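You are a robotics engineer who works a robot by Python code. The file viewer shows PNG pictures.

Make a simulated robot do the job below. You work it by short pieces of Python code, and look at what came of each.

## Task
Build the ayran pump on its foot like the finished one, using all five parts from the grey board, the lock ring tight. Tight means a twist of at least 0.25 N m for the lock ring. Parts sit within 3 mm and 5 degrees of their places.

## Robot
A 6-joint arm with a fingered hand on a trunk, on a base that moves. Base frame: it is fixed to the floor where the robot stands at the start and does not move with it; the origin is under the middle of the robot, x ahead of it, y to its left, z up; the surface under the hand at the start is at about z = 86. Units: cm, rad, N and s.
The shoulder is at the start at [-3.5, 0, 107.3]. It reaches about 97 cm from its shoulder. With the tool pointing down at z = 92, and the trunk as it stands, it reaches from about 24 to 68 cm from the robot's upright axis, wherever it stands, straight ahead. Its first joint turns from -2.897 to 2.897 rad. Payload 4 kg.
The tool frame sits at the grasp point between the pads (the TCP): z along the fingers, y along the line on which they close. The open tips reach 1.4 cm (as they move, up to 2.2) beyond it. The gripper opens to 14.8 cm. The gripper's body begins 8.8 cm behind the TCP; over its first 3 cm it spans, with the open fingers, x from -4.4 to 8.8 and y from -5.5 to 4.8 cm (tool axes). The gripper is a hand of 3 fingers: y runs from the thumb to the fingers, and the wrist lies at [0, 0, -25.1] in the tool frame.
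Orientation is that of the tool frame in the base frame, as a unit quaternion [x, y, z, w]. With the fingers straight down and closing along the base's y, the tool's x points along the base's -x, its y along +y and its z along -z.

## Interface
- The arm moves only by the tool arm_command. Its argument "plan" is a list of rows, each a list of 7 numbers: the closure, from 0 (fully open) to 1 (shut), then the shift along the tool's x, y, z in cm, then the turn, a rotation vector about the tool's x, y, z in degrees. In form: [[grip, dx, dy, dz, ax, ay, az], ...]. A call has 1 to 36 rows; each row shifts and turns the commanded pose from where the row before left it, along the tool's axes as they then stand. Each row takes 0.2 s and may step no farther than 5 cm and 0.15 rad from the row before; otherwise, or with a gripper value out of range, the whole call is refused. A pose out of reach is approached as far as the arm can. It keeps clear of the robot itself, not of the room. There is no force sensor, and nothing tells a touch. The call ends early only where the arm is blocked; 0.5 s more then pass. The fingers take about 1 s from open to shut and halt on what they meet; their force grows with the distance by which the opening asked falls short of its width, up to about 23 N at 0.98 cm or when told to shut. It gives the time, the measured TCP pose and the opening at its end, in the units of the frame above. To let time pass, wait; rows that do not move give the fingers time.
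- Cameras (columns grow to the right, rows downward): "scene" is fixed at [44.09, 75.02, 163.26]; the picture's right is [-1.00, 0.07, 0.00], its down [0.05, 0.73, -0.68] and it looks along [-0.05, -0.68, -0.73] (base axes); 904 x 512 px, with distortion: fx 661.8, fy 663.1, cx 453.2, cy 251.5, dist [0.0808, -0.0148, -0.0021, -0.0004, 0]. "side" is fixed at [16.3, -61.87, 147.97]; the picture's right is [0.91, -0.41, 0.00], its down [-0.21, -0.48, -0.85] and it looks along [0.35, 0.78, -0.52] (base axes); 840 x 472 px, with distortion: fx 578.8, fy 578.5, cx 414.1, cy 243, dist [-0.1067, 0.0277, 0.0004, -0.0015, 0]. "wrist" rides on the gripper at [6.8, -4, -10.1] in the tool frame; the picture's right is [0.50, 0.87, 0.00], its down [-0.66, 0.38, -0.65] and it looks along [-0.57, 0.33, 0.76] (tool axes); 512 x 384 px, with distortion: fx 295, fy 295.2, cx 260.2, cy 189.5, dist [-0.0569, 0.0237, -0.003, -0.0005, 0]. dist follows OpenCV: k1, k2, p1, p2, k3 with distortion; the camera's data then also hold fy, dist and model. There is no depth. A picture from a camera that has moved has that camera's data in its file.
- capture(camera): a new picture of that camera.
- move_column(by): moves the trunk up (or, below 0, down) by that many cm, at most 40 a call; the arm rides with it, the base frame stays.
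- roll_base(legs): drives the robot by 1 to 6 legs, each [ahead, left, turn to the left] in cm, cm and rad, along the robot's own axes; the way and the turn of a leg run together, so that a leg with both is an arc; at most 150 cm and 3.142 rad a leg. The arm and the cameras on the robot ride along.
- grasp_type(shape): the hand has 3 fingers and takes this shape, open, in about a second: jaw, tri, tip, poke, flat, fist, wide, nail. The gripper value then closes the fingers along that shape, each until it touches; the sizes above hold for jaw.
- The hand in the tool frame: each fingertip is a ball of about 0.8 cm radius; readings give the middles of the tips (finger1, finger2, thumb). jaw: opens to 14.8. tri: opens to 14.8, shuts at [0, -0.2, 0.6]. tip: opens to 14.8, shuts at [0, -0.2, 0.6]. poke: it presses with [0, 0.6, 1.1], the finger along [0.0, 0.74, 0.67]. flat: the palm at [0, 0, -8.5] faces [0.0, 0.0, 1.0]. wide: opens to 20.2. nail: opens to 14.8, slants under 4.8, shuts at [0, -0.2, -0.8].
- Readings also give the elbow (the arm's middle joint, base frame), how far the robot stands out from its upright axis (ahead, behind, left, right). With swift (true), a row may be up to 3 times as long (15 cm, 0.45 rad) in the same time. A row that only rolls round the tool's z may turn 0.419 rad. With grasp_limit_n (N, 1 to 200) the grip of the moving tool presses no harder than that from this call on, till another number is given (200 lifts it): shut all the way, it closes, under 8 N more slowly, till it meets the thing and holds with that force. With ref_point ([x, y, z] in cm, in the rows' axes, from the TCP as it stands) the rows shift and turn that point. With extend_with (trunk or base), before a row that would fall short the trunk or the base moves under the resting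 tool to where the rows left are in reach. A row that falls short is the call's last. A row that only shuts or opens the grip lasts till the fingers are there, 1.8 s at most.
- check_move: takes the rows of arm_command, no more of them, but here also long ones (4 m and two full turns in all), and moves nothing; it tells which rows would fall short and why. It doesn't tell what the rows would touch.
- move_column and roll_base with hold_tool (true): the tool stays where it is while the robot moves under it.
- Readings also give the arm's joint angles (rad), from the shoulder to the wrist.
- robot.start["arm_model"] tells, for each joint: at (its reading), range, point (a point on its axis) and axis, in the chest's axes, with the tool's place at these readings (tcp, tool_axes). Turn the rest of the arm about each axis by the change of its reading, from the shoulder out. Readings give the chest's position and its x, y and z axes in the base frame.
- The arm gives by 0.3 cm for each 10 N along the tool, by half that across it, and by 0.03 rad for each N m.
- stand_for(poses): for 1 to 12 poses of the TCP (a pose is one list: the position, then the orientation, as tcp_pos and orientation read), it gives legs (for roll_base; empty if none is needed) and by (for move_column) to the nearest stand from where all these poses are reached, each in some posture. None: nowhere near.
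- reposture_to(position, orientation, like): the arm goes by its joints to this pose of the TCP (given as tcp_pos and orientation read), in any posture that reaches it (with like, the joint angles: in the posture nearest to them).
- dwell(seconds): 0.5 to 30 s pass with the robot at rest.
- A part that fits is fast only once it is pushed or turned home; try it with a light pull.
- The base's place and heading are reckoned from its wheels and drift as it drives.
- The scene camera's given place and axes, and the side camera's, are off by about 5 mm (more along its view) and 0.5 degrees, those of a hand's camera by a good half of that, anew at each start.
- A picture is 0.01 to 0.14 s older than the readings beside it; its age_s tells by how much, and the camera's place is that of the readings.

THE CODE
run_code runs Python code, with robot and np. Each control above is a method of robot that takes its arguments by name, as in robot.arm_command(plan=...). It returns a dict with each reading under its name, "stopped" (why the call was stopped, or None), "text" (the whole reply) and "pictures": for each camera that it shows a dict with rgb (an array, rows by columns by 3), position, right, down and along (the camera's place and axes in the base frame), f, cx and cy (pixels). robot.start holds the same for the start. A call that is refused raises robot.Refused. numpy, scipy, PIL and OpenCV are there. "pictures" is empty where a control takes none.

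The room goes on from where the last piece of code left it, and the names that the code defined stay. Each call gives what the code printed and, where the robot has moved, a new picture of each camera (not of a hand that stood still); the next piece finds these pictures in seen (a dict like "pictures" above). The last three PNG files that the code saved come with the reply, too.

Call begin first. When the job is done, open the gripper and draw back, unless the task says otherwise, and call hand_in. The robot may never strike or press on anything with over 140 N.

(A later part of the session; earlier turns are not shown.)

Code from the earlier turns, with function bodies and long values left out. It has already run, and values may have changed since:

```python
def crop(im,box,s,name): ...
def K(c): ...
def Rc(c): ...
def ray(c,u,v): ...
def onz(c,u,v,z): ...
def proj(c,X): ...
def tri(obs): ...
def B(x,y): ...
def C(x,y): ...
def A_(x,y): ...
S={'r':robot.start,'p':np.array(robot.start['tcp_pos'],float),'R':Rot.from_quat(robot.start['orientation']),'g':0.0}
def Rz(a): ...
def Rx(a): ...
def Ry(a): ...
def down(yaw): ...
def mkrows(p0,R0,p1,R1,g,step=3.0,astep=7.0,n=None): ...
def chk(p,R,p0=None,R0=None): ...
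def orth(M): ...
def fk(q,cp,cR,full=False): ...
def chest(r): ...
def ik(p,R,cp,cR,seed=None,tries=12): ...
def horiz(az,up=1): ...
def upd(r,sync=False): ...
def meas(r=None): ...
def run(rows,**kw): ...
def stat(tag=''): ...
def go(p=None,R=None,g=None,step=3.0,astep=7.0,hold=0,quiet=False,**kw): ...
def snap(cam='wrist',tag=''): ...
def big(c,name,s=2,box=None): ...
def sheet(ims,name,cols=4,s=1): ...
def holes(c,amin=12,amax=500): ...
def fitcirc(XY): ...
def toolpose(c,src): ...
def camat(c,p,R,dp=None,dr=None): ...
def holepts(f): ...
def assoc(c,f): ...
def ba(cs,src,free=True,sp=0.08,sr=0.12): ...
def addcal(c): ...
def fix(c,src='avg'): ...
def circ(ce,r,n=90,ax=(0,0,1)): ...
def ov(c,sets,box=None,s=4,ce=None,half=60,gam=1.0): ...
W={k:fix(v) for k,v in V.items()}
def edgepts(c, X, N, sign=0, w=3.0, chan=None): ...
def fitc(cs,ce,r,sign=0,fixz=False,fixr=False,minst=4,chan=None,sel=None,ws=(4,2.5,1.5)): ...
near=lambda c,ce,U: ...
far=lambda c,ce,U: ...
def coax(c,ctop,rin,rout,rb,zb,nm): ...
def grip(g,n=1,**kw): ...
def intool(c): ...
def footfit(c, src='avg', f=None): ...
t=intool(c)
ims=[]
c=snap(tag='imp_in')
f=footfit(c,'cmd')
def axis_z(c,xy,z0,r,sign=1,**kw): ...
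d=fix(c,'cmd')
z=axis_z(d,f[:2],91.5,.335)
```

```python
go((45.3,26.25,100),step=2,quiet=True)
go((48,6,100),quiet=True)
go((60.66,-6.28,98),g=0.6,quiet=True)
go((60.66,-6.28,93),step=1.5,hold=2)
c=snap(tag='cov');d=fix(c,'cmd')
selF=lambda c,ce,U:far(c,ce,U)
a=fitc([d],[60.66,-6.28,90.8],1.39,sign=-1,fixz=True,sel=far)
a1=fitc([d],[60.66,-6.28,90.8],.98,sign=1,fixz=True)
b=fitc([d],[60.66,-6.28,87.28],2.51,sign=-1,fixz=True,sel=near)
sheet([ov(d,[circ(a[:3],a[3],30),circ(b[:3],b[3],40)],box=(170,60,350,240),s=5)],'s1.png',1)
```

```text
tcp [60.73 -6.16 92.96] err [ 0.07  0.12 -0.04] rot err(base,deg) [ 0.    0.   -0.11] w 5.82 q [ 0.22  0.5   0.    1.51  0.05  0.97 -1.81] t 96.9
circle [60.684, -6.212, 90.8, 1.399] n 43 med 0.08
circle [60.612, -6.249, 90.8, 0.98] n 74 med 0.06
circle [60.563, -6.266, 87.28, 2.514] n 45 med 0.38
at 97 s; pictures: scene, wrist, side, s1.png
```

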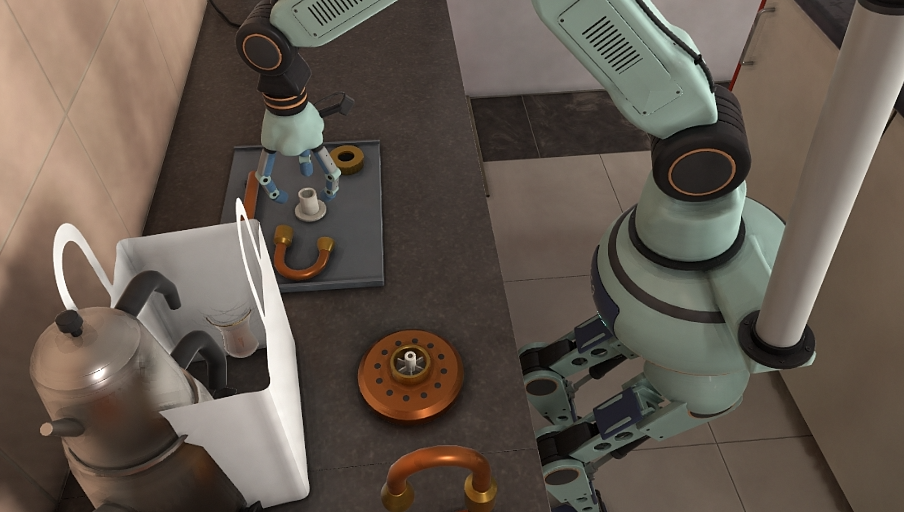

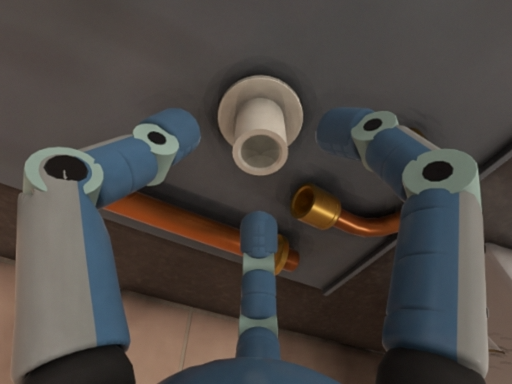

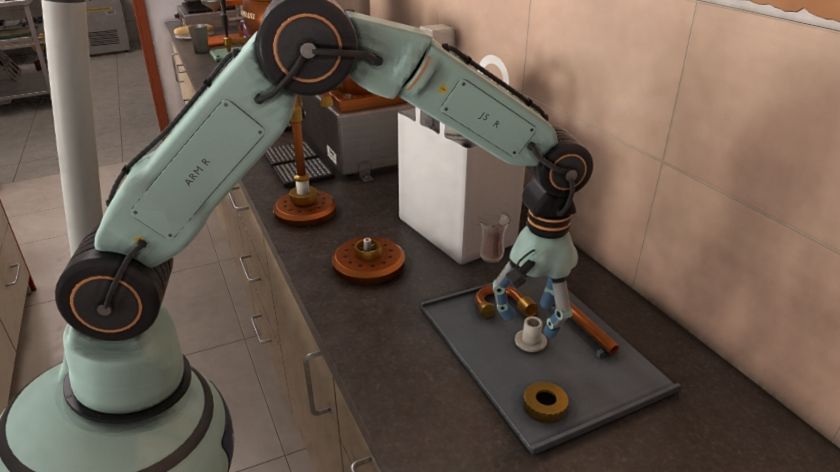

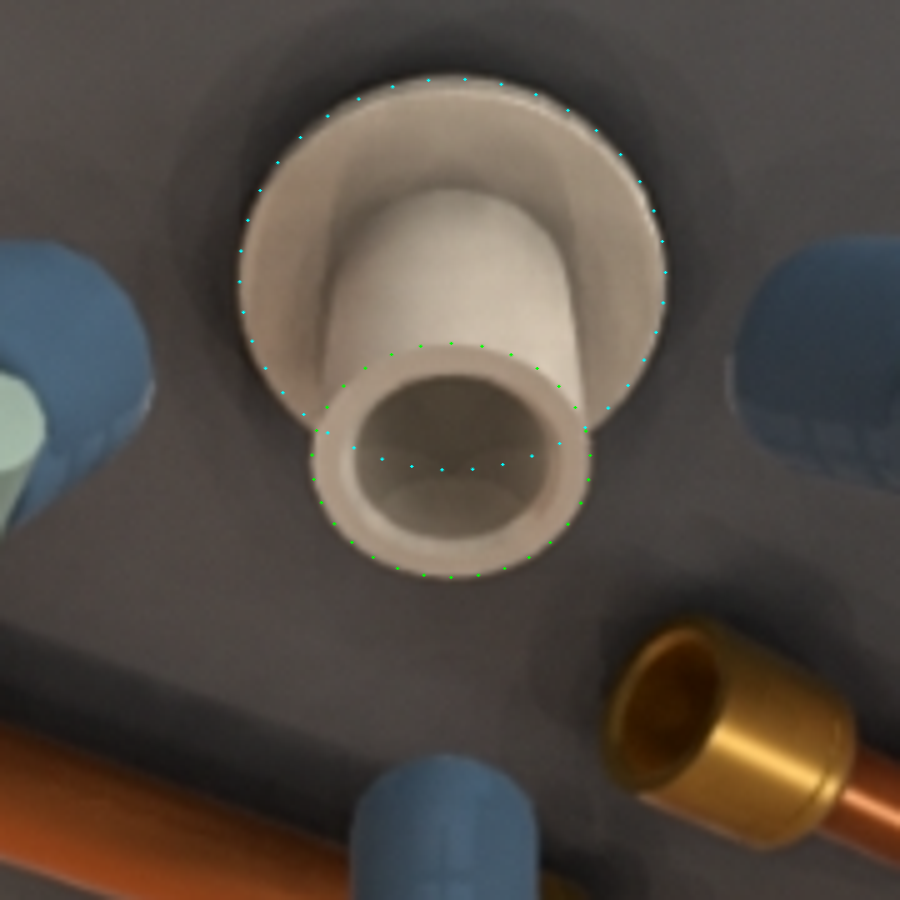

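```python
go((60.66,-6.23,90.4),g=0.68,step=0.8,hold=1)
c0=snap(tag='cov')
grip(0.76,2)
grip(1.0,2,grasp_limit_n=7);grip(1.0,1,grasp_limit_n=12)
c1=snap(tag='cov')
go((60.66,-6.23,93),step=0.8,quiet=True)
go((58,-5,99),step=2,hold=1)
c2=snap(tag='cov')
selb=lambda c,ce,U:(U@[.866,-.5,0])>0.3
for c in (c0,c1,c2):
    t=intool(c);a=fitc([t],[0,0,-0.3],.98,sign=1,fixz=True)
    b=fitc([t],[0,0,3.2],2.51,sign=-1,fixz=True,fixr=True,sel=selb)
cs=snap('side');cc=snap('scene')
sheet([ov(fix(c),[],box=(170,60,350,240),s=3) for c in (c0,c1,c2)]+[ov(cs,[],ce=S['p']-[0,0,1],half=45,s=6)],'s1.png',2)
```

```text
tcp [60.81 -6.25 90.34] err [ 0.15 -0.02 -0.06] rot err(base,deg) [ 0.    0.   -0.11] w 4.78 q [ 0.22  0.53  0.    1.53  0.05  0.92 -1.81] t 98.2
g 0.76 w 3.48 [[2.14, 1.33, 0.65], [-2.17, 1.24, 0.58], [0.09, -2.5, 0.6]]
g 1.0 w 2.28 [[1.74, 1.01, 0.61], [-1.67, 0.94, 0.6], [-0.03, -1.94, 0.57]]
g 1.0 w 2.24 [[1.74, 1.01, 0.61], [-1.67, 0.94, 0.6], [-0.03, -1.94, 0.57]]
 tcp [58.26 -4.84 99.12] err [0.26 0.16 0.12] rot err(base,deg) [ 0.   -0.11 -0.11] w 2.24 q [ 0.21  0.36  0.    1.56  0.04  1.06 -1.8 ] t 103.7
circle [-0.111, 0.014, -0.3, 0.997] n 74 med 0.06
circle [0.041, -0.07, 3.2, 2.51] n 31 med 0.17
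circle [-0.177, 0.076, -0.3, 1.003] n 72 med 0.1
circle [-0.007, 0.026, 3.2, 2.51] n 31 med 0.1
circle [-0.137, 0.063, -0.3, 1.003] n 74 med 0.1
circle [0.002, 0.02, 3.2, 2.51] n 30 med 0.1
at 104 s; pictures: scene, wrist, side, s1.png
```

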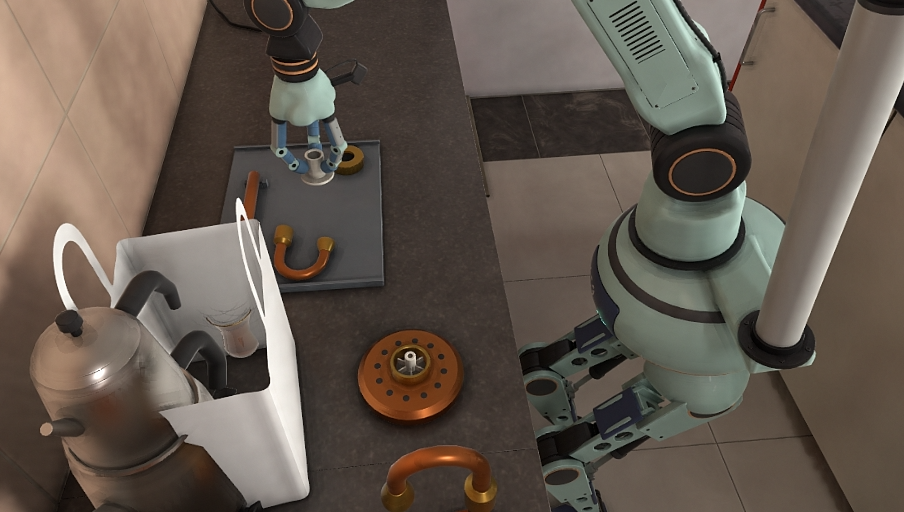

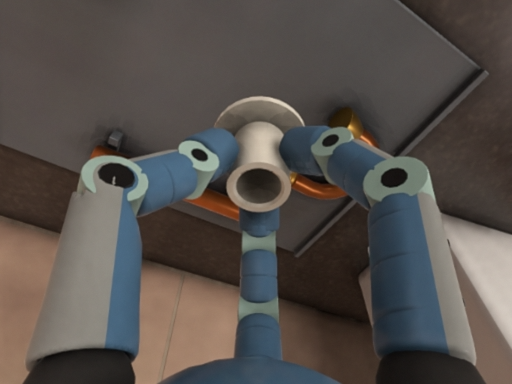

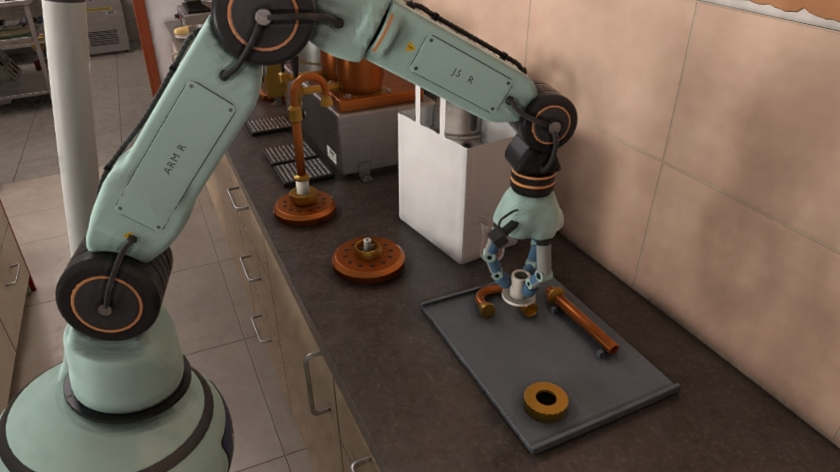

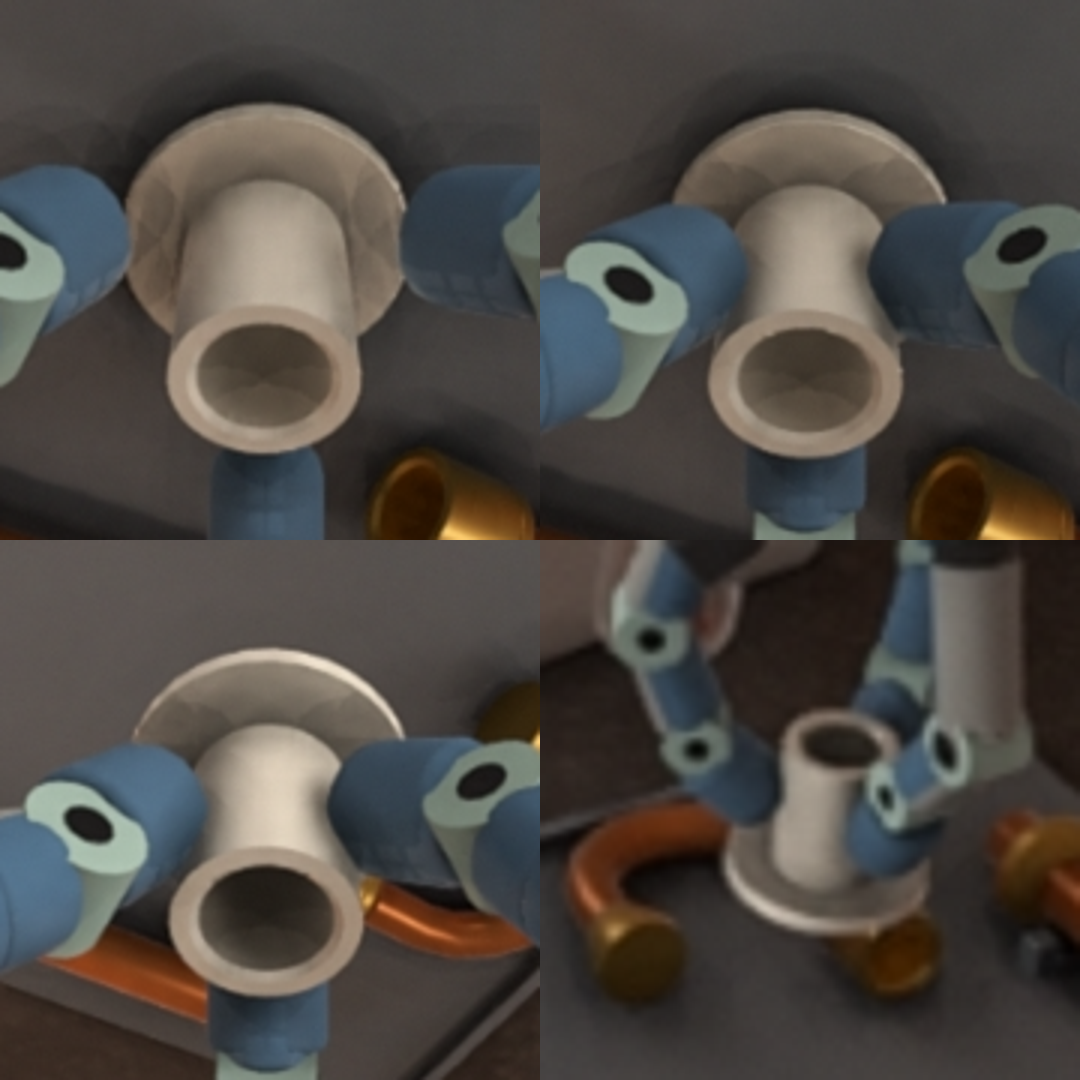

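```python
go((46,8,100),step=2.5,quiet=True)
go((45.3,26.25,98),step=2.5,quiet=True)
go((45.3,26.25,95.6),step=1,hold=2);c=snap(tag='cov');f=footfit(c,'cmd')
def covchk(c):
    t=intool(c);a=fitc([t],[0,0,-0.5],.98,sign=1,fixz=True)
    b=fitc([t],[0,0,3.2],2.51,sign=-1,fixz=True,fixr=True,sel=selb);return a,b
covchk(c)
go([f[0],f[1],94.5],step=0.4,hold=2);c=snap(tag='cov');f=footfit(c,'cmd');covchk(c)
d=fix(c,'cmd');cs=snap('side')
sheet([ov(d,[circ([*f[:2],f[2]+1.86],2.55,40)],box=(170,40,350,220),s=4),ov(cs,[],ce=S['p']-[-.8,0,3],half=36,s=10)],'s1.png',2)
```

```text
tcp [45.44 26.3  95.63] err [0.14 0.05 0.03] rot err(base,deg) [ 0.   -0.11 -0.11] w 2.14 q [-0.5   0.21  0.    1.94 -0.11  0.84 -1.  ] t 108.9
foot cmd [45.239, 26.236, 88.589, -9.407] n 6 rms 0.05
circle [-0.001, -0.024, -0.5, 0.982] n 74 med 0.1
circle [-0.04, -0.012, 3.2, 2.51] n 29 med 0.1
 tcp [45.28 26.35 94.48] err [ 0.04  0.11 -0.02] rot err(base,deg) [ 0.   -0.11 -0.11] w 2.14 q [-0.5   0.23  0.    1.96 -0.11  0.81 -0.99] t 110.0
foot cmd [45.231, 26.213, 88.583, -9.401] n 6 rms 0.08
circle [-0.001, -0.024, -0.5, 0.983] n 74 med 0.1
circle [-0.039, -0.01, 3.2, 2.51] n 29 med 0.1
at 110 s; pictures: scene, wrist, side, s1.png
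```

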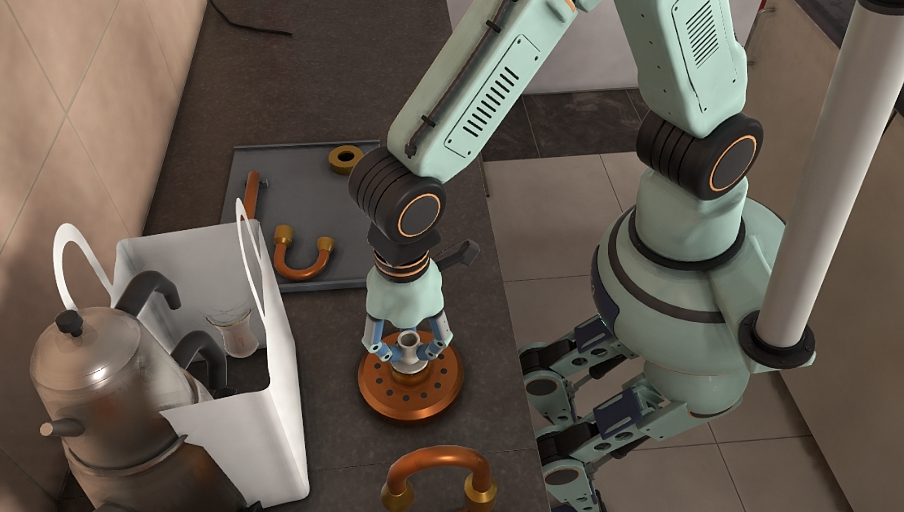

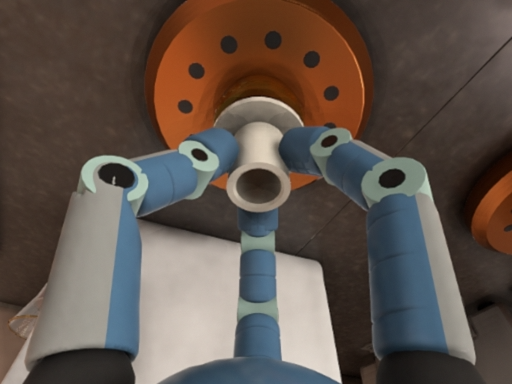

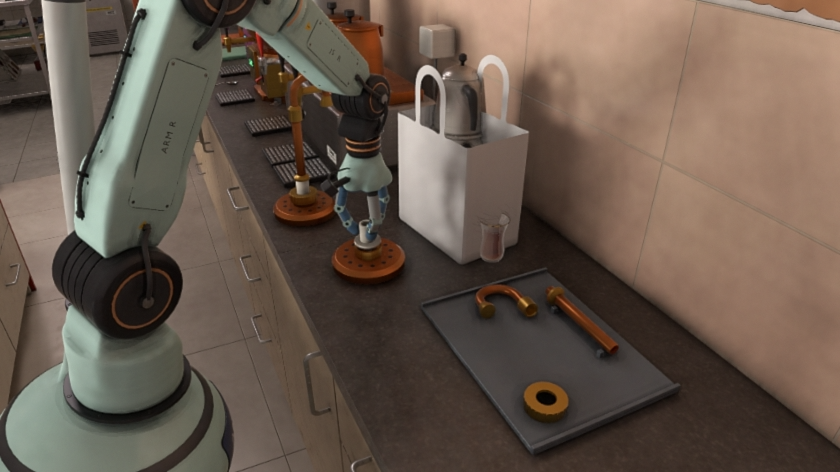

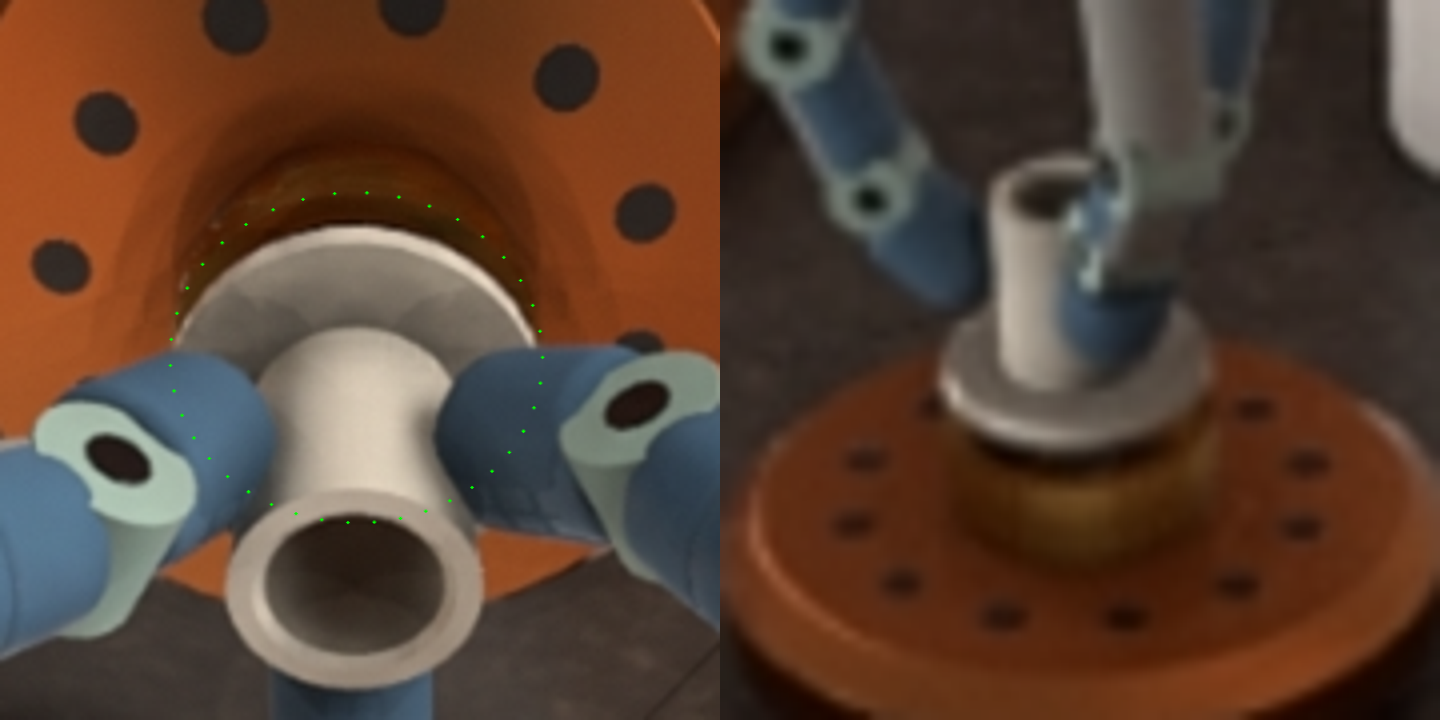

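```python
ims=[]
for z in [94.0,93.7,93.45]:
    go([45.22,26.22,z],step=0.25,hold=1);c=snap(tag='cov');f=footfit(c,'cmd');a,b=covchk(c)
    ims.append(ov(fix(c,'cmd'),[],box=(170,40,350,220),s=3))
cs=snap('side');ims.append(ov(cs,[],ce=S['p']-[-.8,0,3],half=30,s=9))
sheet(ims,'s1.png',2)
```

```text
tcp [45.27 26.27 93.94] err [ 0.05  0.05 -0.06] rot err(base,deg) [ 0.    0.   -0.11] w 2.19 q [-0.5   0.24  0.    1.96 -0.11  0.8  -0.99] t 110.9
foot cmd [45.283, 26.305, 88.644, -9.364] n 6 rms 0.06
circle [-0.039, -0.041, -0.5, 0.983] n 74 med 0.1
circle [-0.041, -0.003, 3.2, 2.51] n 31 med 0.09
 tcp [45.23 26.21 93.55] err [ 0.01 -0.01 -0.15] rot err(base,deg) [ 0.    0.   -0.11] w 2.18 q [-0.5   0.24  0.    1.97 -0.12  0.79 -0.99] t 111.6
foot cmd [45.274, 26.293, 88.683, -9.411] n 6 rms 0.06
circle [-0.062, -0.03, -0.5, 0.981] n 74 med 0.07
circle [-0.037, -0.008, 3.2, 2.51] n 31 med 0.1
 tcp [45.32 26.23 93.44] err [ 0.1   0.01 -0.01] rot err(base,deg) [ 0.   -0.11 -0.11] w 2.24 q [-0.5   0.24  0.    1.97 -0.12  0.78 -0.99] t 112.4
foot cmd [45.253, 26.303, 88.521, -9.407] n 6 rms 0.08
circle [-0.111, 0.042, -0.5, 0.985] n 74 med 0.06
circle [-0.056, 0.014, 3.2, 2.51] n 31 med 0.09
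at 112 s; pictures: scene, wrist, side, s1.png
```

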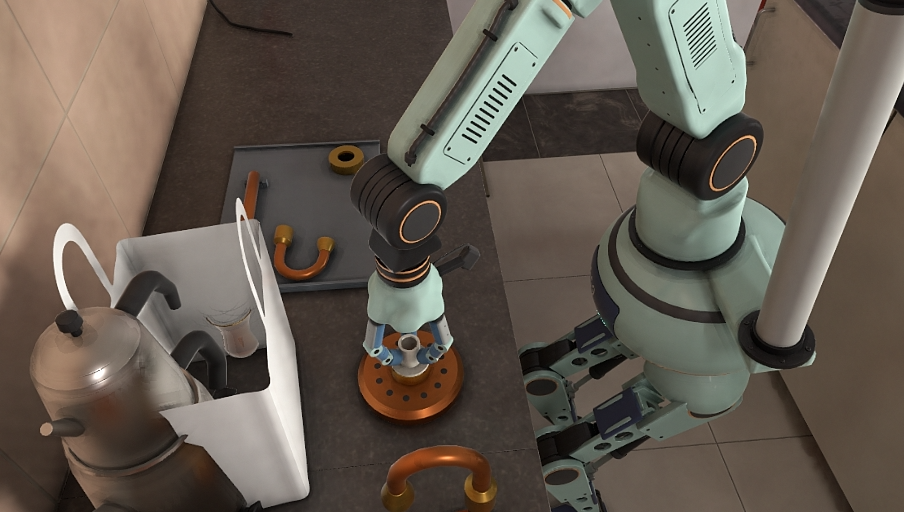

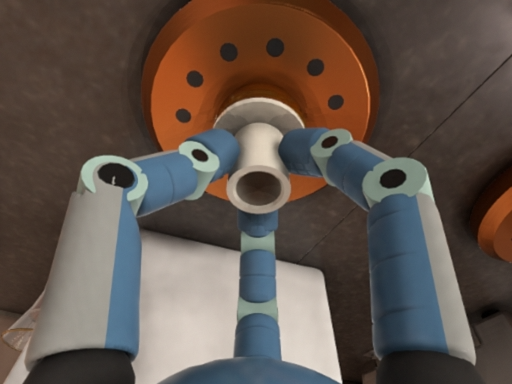

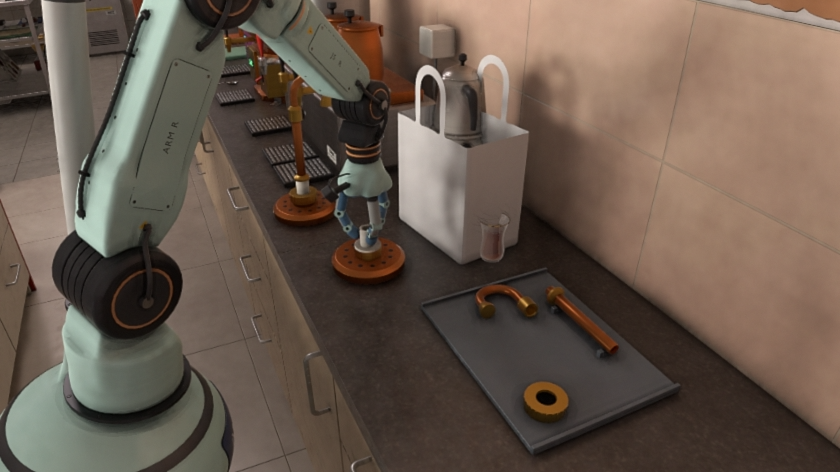

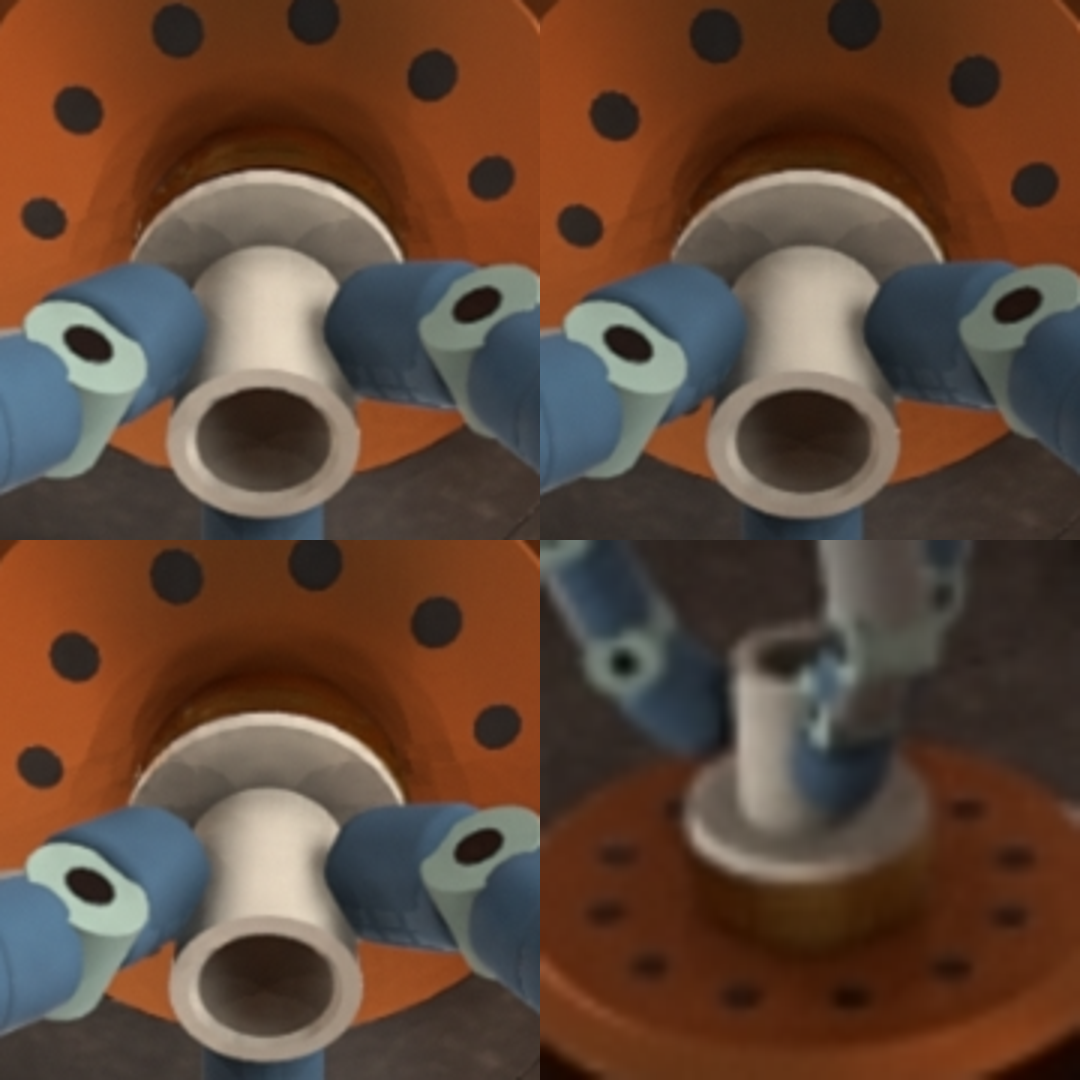

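```python
grip(0.72,3)
go([45.25,26.25,96.5],g=0.5,step=0.8,hold=1)
ims=[]
def covmeas(c):
    f=footfit(c,'cmd');d=fix(c,'cmd')
    z=axis_z(d,f[:2],94.2,1.39,sign=-1,sel=far);z2=axis_z(d,f[:2],94.1,.98,sign=1)
    print('cover top over holes',z-f[2],z2-f[2])
    return ov(d,[circ([*f[:2],z],1.39,30),circ([*f[:2],f[2]+1.86],2.52,40)],ce=[*f[:2],92],half=85,s=4)
ims.append(covmeas(snap(tag='cov_in')))
go([45.25,26.25,97],down(-90),hold=1)
ims.append(covmeas(snap(tag='cov_in')))
sheet(ims,'s1.png',2)
```

```text
g 0.72 w 4.16 [[2.49, 1.48, 0.6], [-2.54, 1.44, 0.57], [-0.02, -2.91, 0.54]]
 tcp [45.21 26.42 96.35] err [-0.04  0.17 -0.15] rot err(base,deg) [ 0.   -0.11 -0.11] w 7.31 q [-0.51  0.2   0.    1.94 -0.11  0.86 -1.  ] t 115.0
foot cmd [45.317, 26.232, 88.63, -9.409] n 10 rms 0.06
circle [45.36, 26.175, 94.2, 1.381] n 43 med 0.08
 on axis z 94.216 miss 0.071 r 1.379
circle [45.34, 26.169, 94.1, 0.977] n 71 med 0.07
 on axis z 94.083 miss 0.066 r 0.979
cover top over holes 5.586000560019556 5.453461250327194
 tcp [45.34 26.32 96.91] err [ 0.09  0.07 -0.09] rot err(base,deg) [-0.16  0.   -0.24] w 7.31 q [-0.51  0.19  0.    1.93 -0.11  0.88  0.58] t 118.0
foot cmd [45.182, 26.247, 88.629, -9.333] n 10 rms 0.07
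circle [45.188, 26.083, 94.2, 1.386] n 43 med 0.09
 on axis z 94.43 miss 0.074 r 1.362
circle [45.178, 26.098, 94.1, 0.978] n 74 med 0.02
 on axis z 94.303 miss 0.075 r 0.963
cover top over holes 5.800479326628874 5.674181536984307
at 118 s; pictures: scene, wrist, side, s1.png
```

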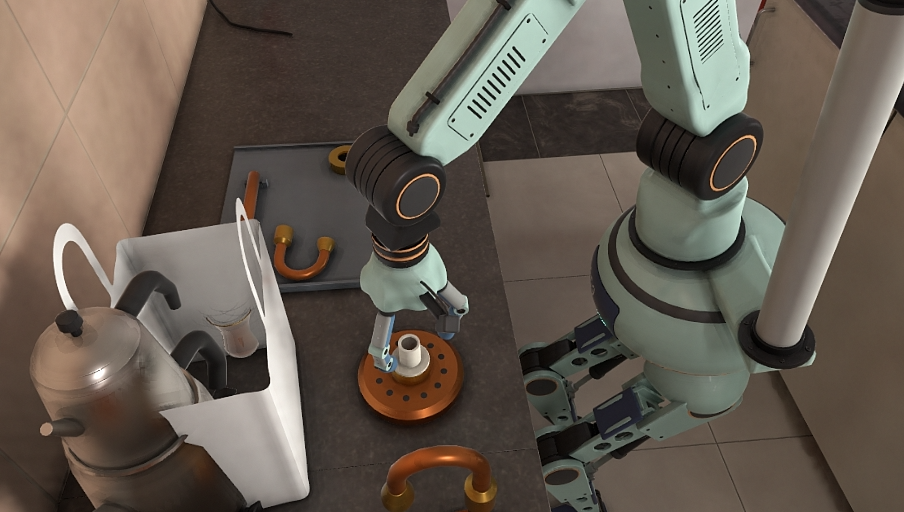

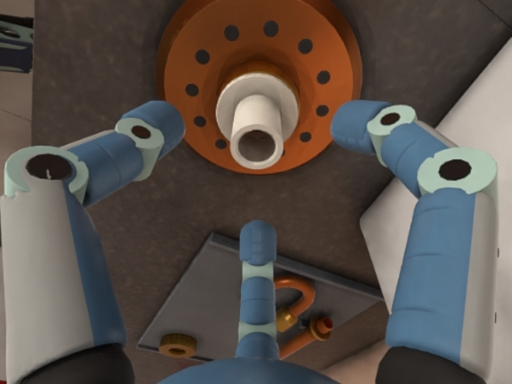

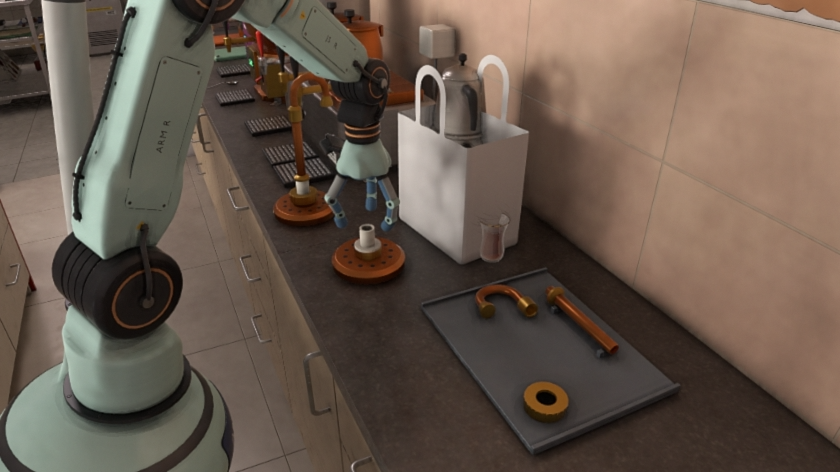

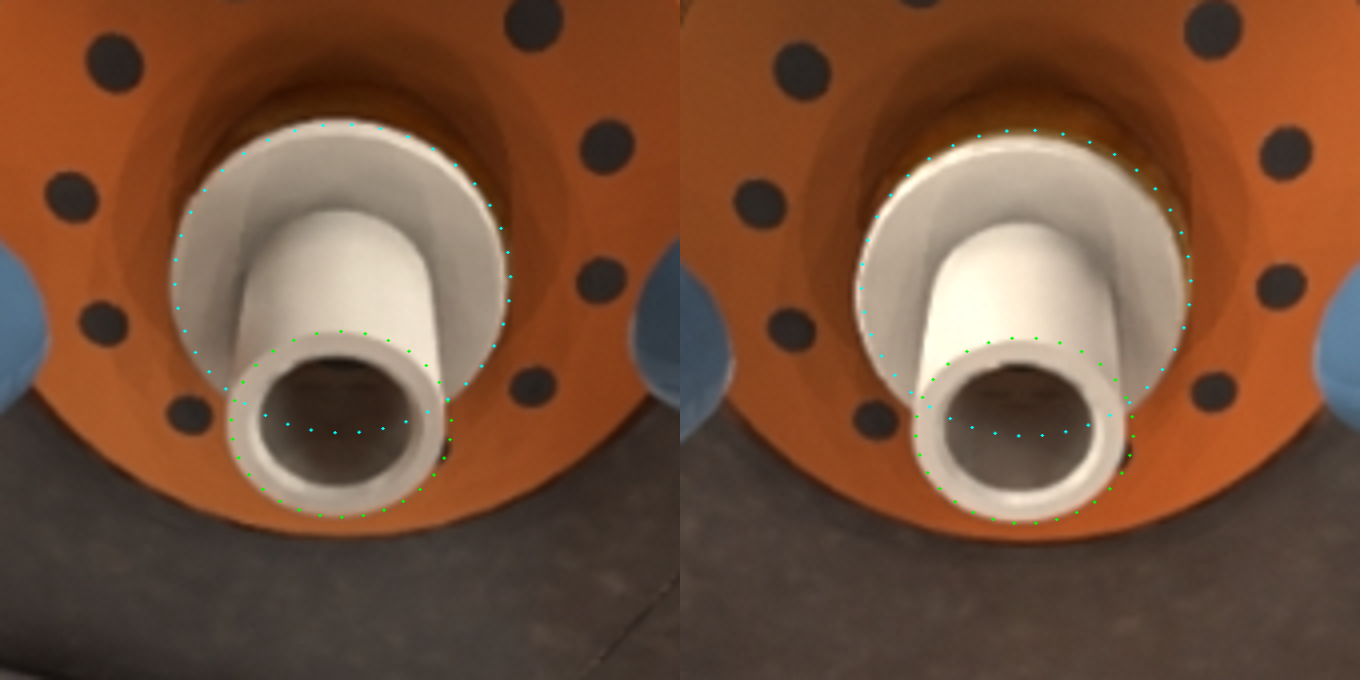

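```python
go((45.3,26.25,101),step=2,quiet=True)
go((48,5,101),down(-30),quiet=True)
go((55.2,-18.4,97),down(0),g=0.35,quiet=True)
go((55.2,-18.4,91.5),step=1.5,hold=2)
c=snap(tag='ring');d=fix(c,'cmd')
a=fitc([d],[55.15,-18.4,88.55],1.45,sign=1,fixr=True);b=fitc([d],[55.15,-18.4,88.55],3.02,sign=-1)
print(fitc([W['ring0'],W['ring1'],fix(c)],[55.15,-18.3,88.55],3.02,sign=-1))
sheet([ov(d,[circ(a[:3],a[3],30),circ(b[:3],b[3],40),circ(b[:3]-[0,0,1.9],b[3],40)],box=(160,50,360,250),s=5,gam=.7)],'s1.png',1)
```

```text
tcp [ 55.36 -18.3   91.46] err [ 0.16  0.1  -0.04] rot err(base,deg) [-0.    0.23 -0.  ] w 9.49 q [ 0.47  0.5   0.    1.57  0.09  0.92 -2.08] t 124.8
circle [55.041, -18.33, 88.498, 1.45] n 74 med 0.11
circle [58.015, -16.569, 82.865, 4.265] n 73 med 0.13
circle [55.152, -18.248, 88.597, 2.977] n 218 med 0.21
[ 55.15 -18.25  88.6    2.98]
at 125 s; pictures: scene, wrist, side, s1.png
```

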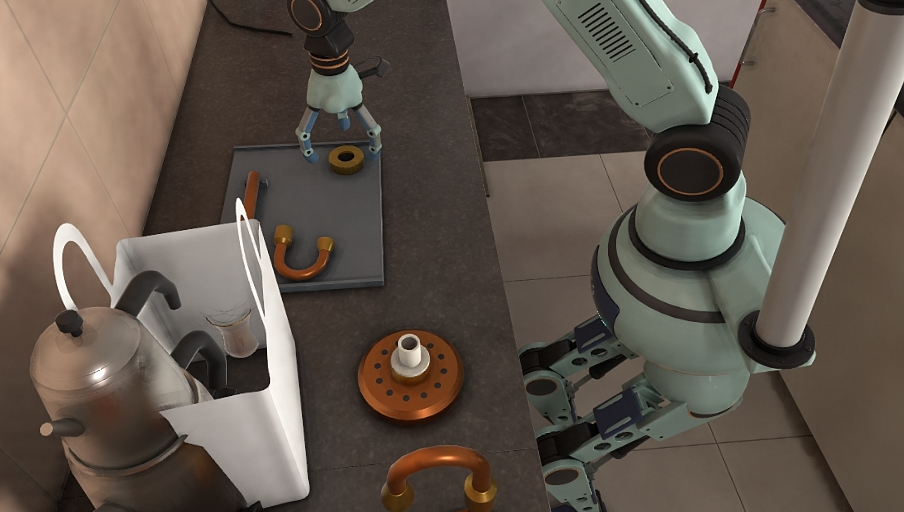

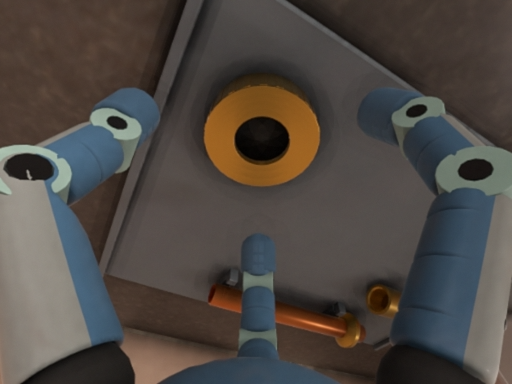

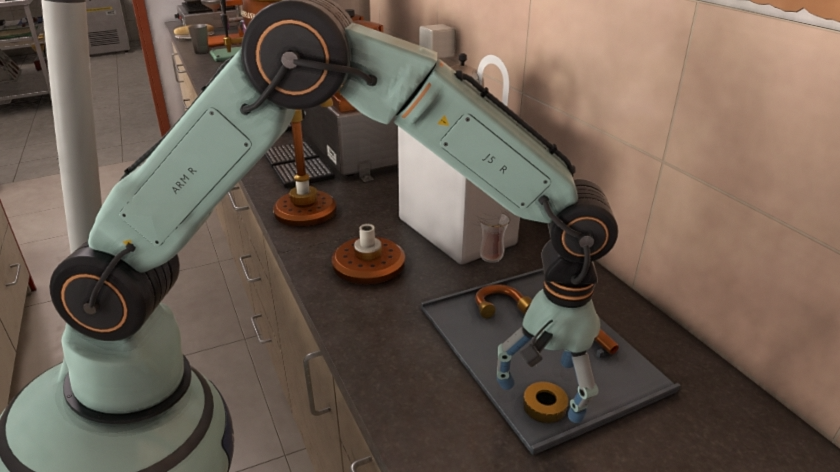

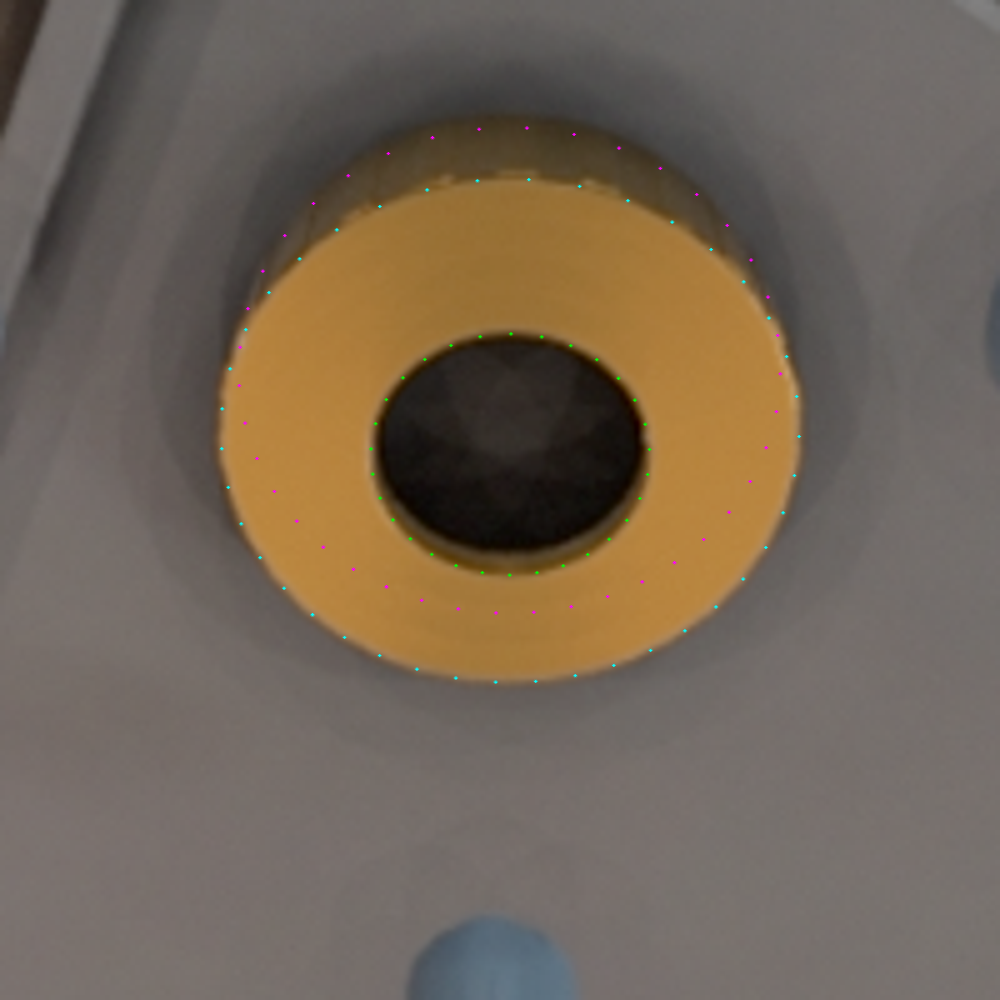

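```python
go((55.05,-18.35,90.5),down(-60),g=0.46,hold=2)
c=snap(tag='ring');d=fix(c,'cmd')
b=fitc([d],[55.05,-18.35,88.55],2.98,sign=-1,fixz=True)
go([b[0],b[1],88.45],step=0.6,hold=1)
c0=snap(tag='ring')
grip(0.55,2)
grip(1.0,2,grasp_limit_n=7);grip(1.0,1,grasp_limit_n=14)
c1=snap(tag='ring')
go(S['p']+[0,0,2.5],step=0.8,quiet=True)
go(S['p']+[0,2,6],step=2,hold=1)
c2=snap(tag='ring')
def ringchk(c,z=-0.1):
    t=intool(c);a=fitc([t],[0,0,z],1.44,sign=1,fixz=True);return a
for c in (c0,c1,c2): ringchk(c)
cs=snap('side')
sheet([ov(fix(c),[],box=(170,80,350,260),s=3) for c in (c0,c1,c2)]+[ov(cs,[],ce=S['p']-[-.8,0,1],half=45,s=6)],'s1.png',2)
```

```text
tcp [ 55.22 -18.3   90.43] err [ 0.17  0.05 -0.07] rot err(base,deg) [-0.2   0.11 -0.16] w 7.91 q [ 0.46  0.51  0.    1.59  0.09  0.89 -1.04] t 127.1
circle [54.938, -18.344, 88.55, 2.972] n 71 med 0.09
 tcp [ 55.25 -18.25  88.44] err [ 0.31  0.09 -0.01] rot err(base,deg) [-0.14  0.21 -0.  ] w 7.91 q [ 0.46  0.54  0.    1.6   0.1   0.85 -1.04] t 128.2
g 0.55 w 6.76 [[3.6, 2.01, 0.55], [-3.49, 2.0, 0.53], [0.05, -4.21, 0.64]]
g 1.0 w 5.61 [[3.18, 1.85, 0.63], [-3.14, 1.78, 0.61], [-0.06, -3.48, 0.62]]
g 1.0 w 5.52 [[3.14, 1.84, 0.5], [-2.96, 1.76, 0.46], [-0.01, -3.51, 0.44]]
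 tcp [ 55.04 -16.25  96.82] err [ 0.1   0.09 -0.13] rot err(base,deg) [-0.14  0.21 -0.  ] w 5.52 q [ 0.44  0.41  0.    1.57  0.08  1.02 -1.  ] t 133.6
circle [0.095, -0.012, -0.1, 1.438] n 74 med 0.12
circle [0.074, -0.013, -0.1, 1.441] n 74 med 0.12
circle [0.082, -0.019, -0.1, 1.446] n 53 med 0.11
at 134 s; pictures: scene, wrist, side, s1.png
```

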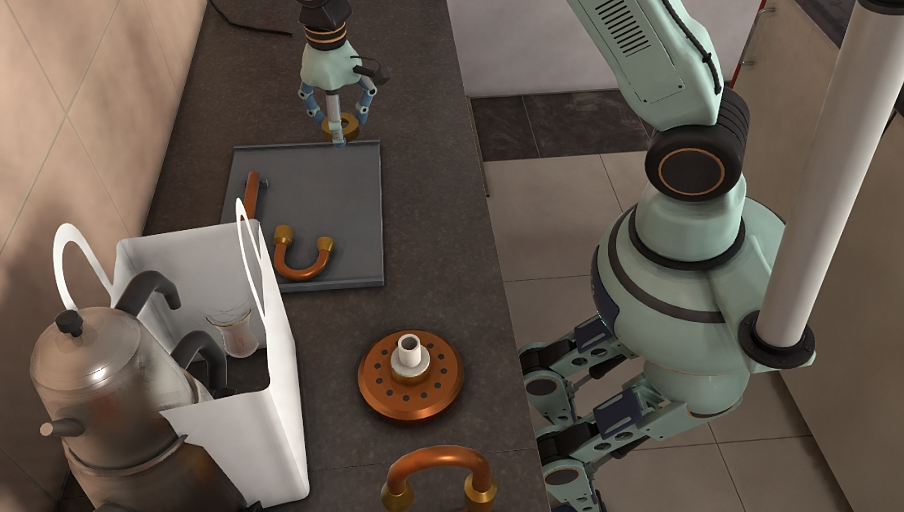

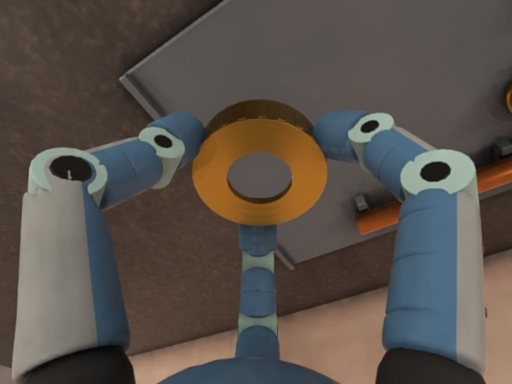

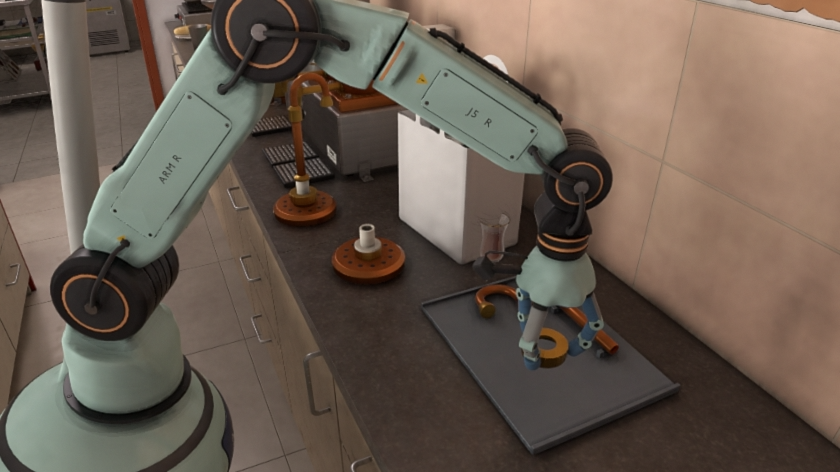

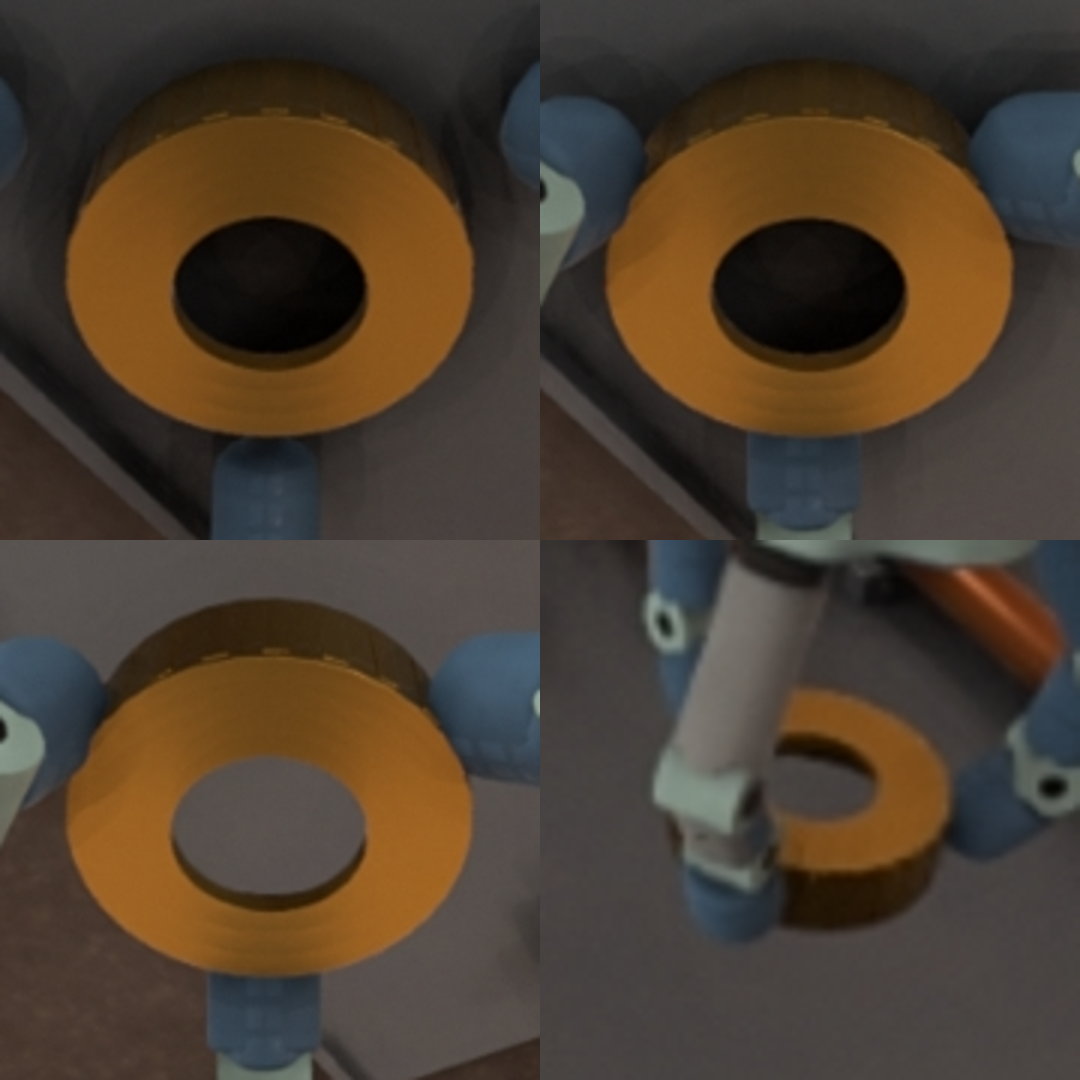

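```python
go((47,6,101),down(0),step=2.5,quiet=True)
go((45.25,26.2,100.5),down(80),step=2.5,quiet=True)
go((45.25,26.2,96.6),step=1,hold=2)
c=snap(tag='ring');f=footfit(c,'cmd');d=fix(c,'cmd')
t=intool(c);b=fitc([t],[0,0,0],2.98,sign=-1,fixr=True,chan=lambda im:im[...,0]-im[...,2],sel=lambda c,ce,U:(U@[.866,-.5,0])<0.1)
sheet([ov(d,[circ([*f[:2],f[2]+5.69],1.39,30),circ(S['p']+S['R'].apply(b[:3]),2.98,40)],box=(150,20,370,240),s=4,gam=.8)],'s1.png',1)
```

```text
tcp [45.11 26.3  96.56] err [-0.14  0.1  -0.04] rot err(base,deg) [ 0.07 -0.09 -0.07] w 5.55 q [-0.51  0.19  0.    1.94 -0.11  0.86 -2.4 ] t 140.1
foot cmd [45.302, 26.298, 88.592, -9.464] n 7 rms 0.08
circle [-0.004, 0.035, 0.029, 2.98] n 41 med 0.09
at 140 s; pictures: scene, wrist, side, s1.png
```

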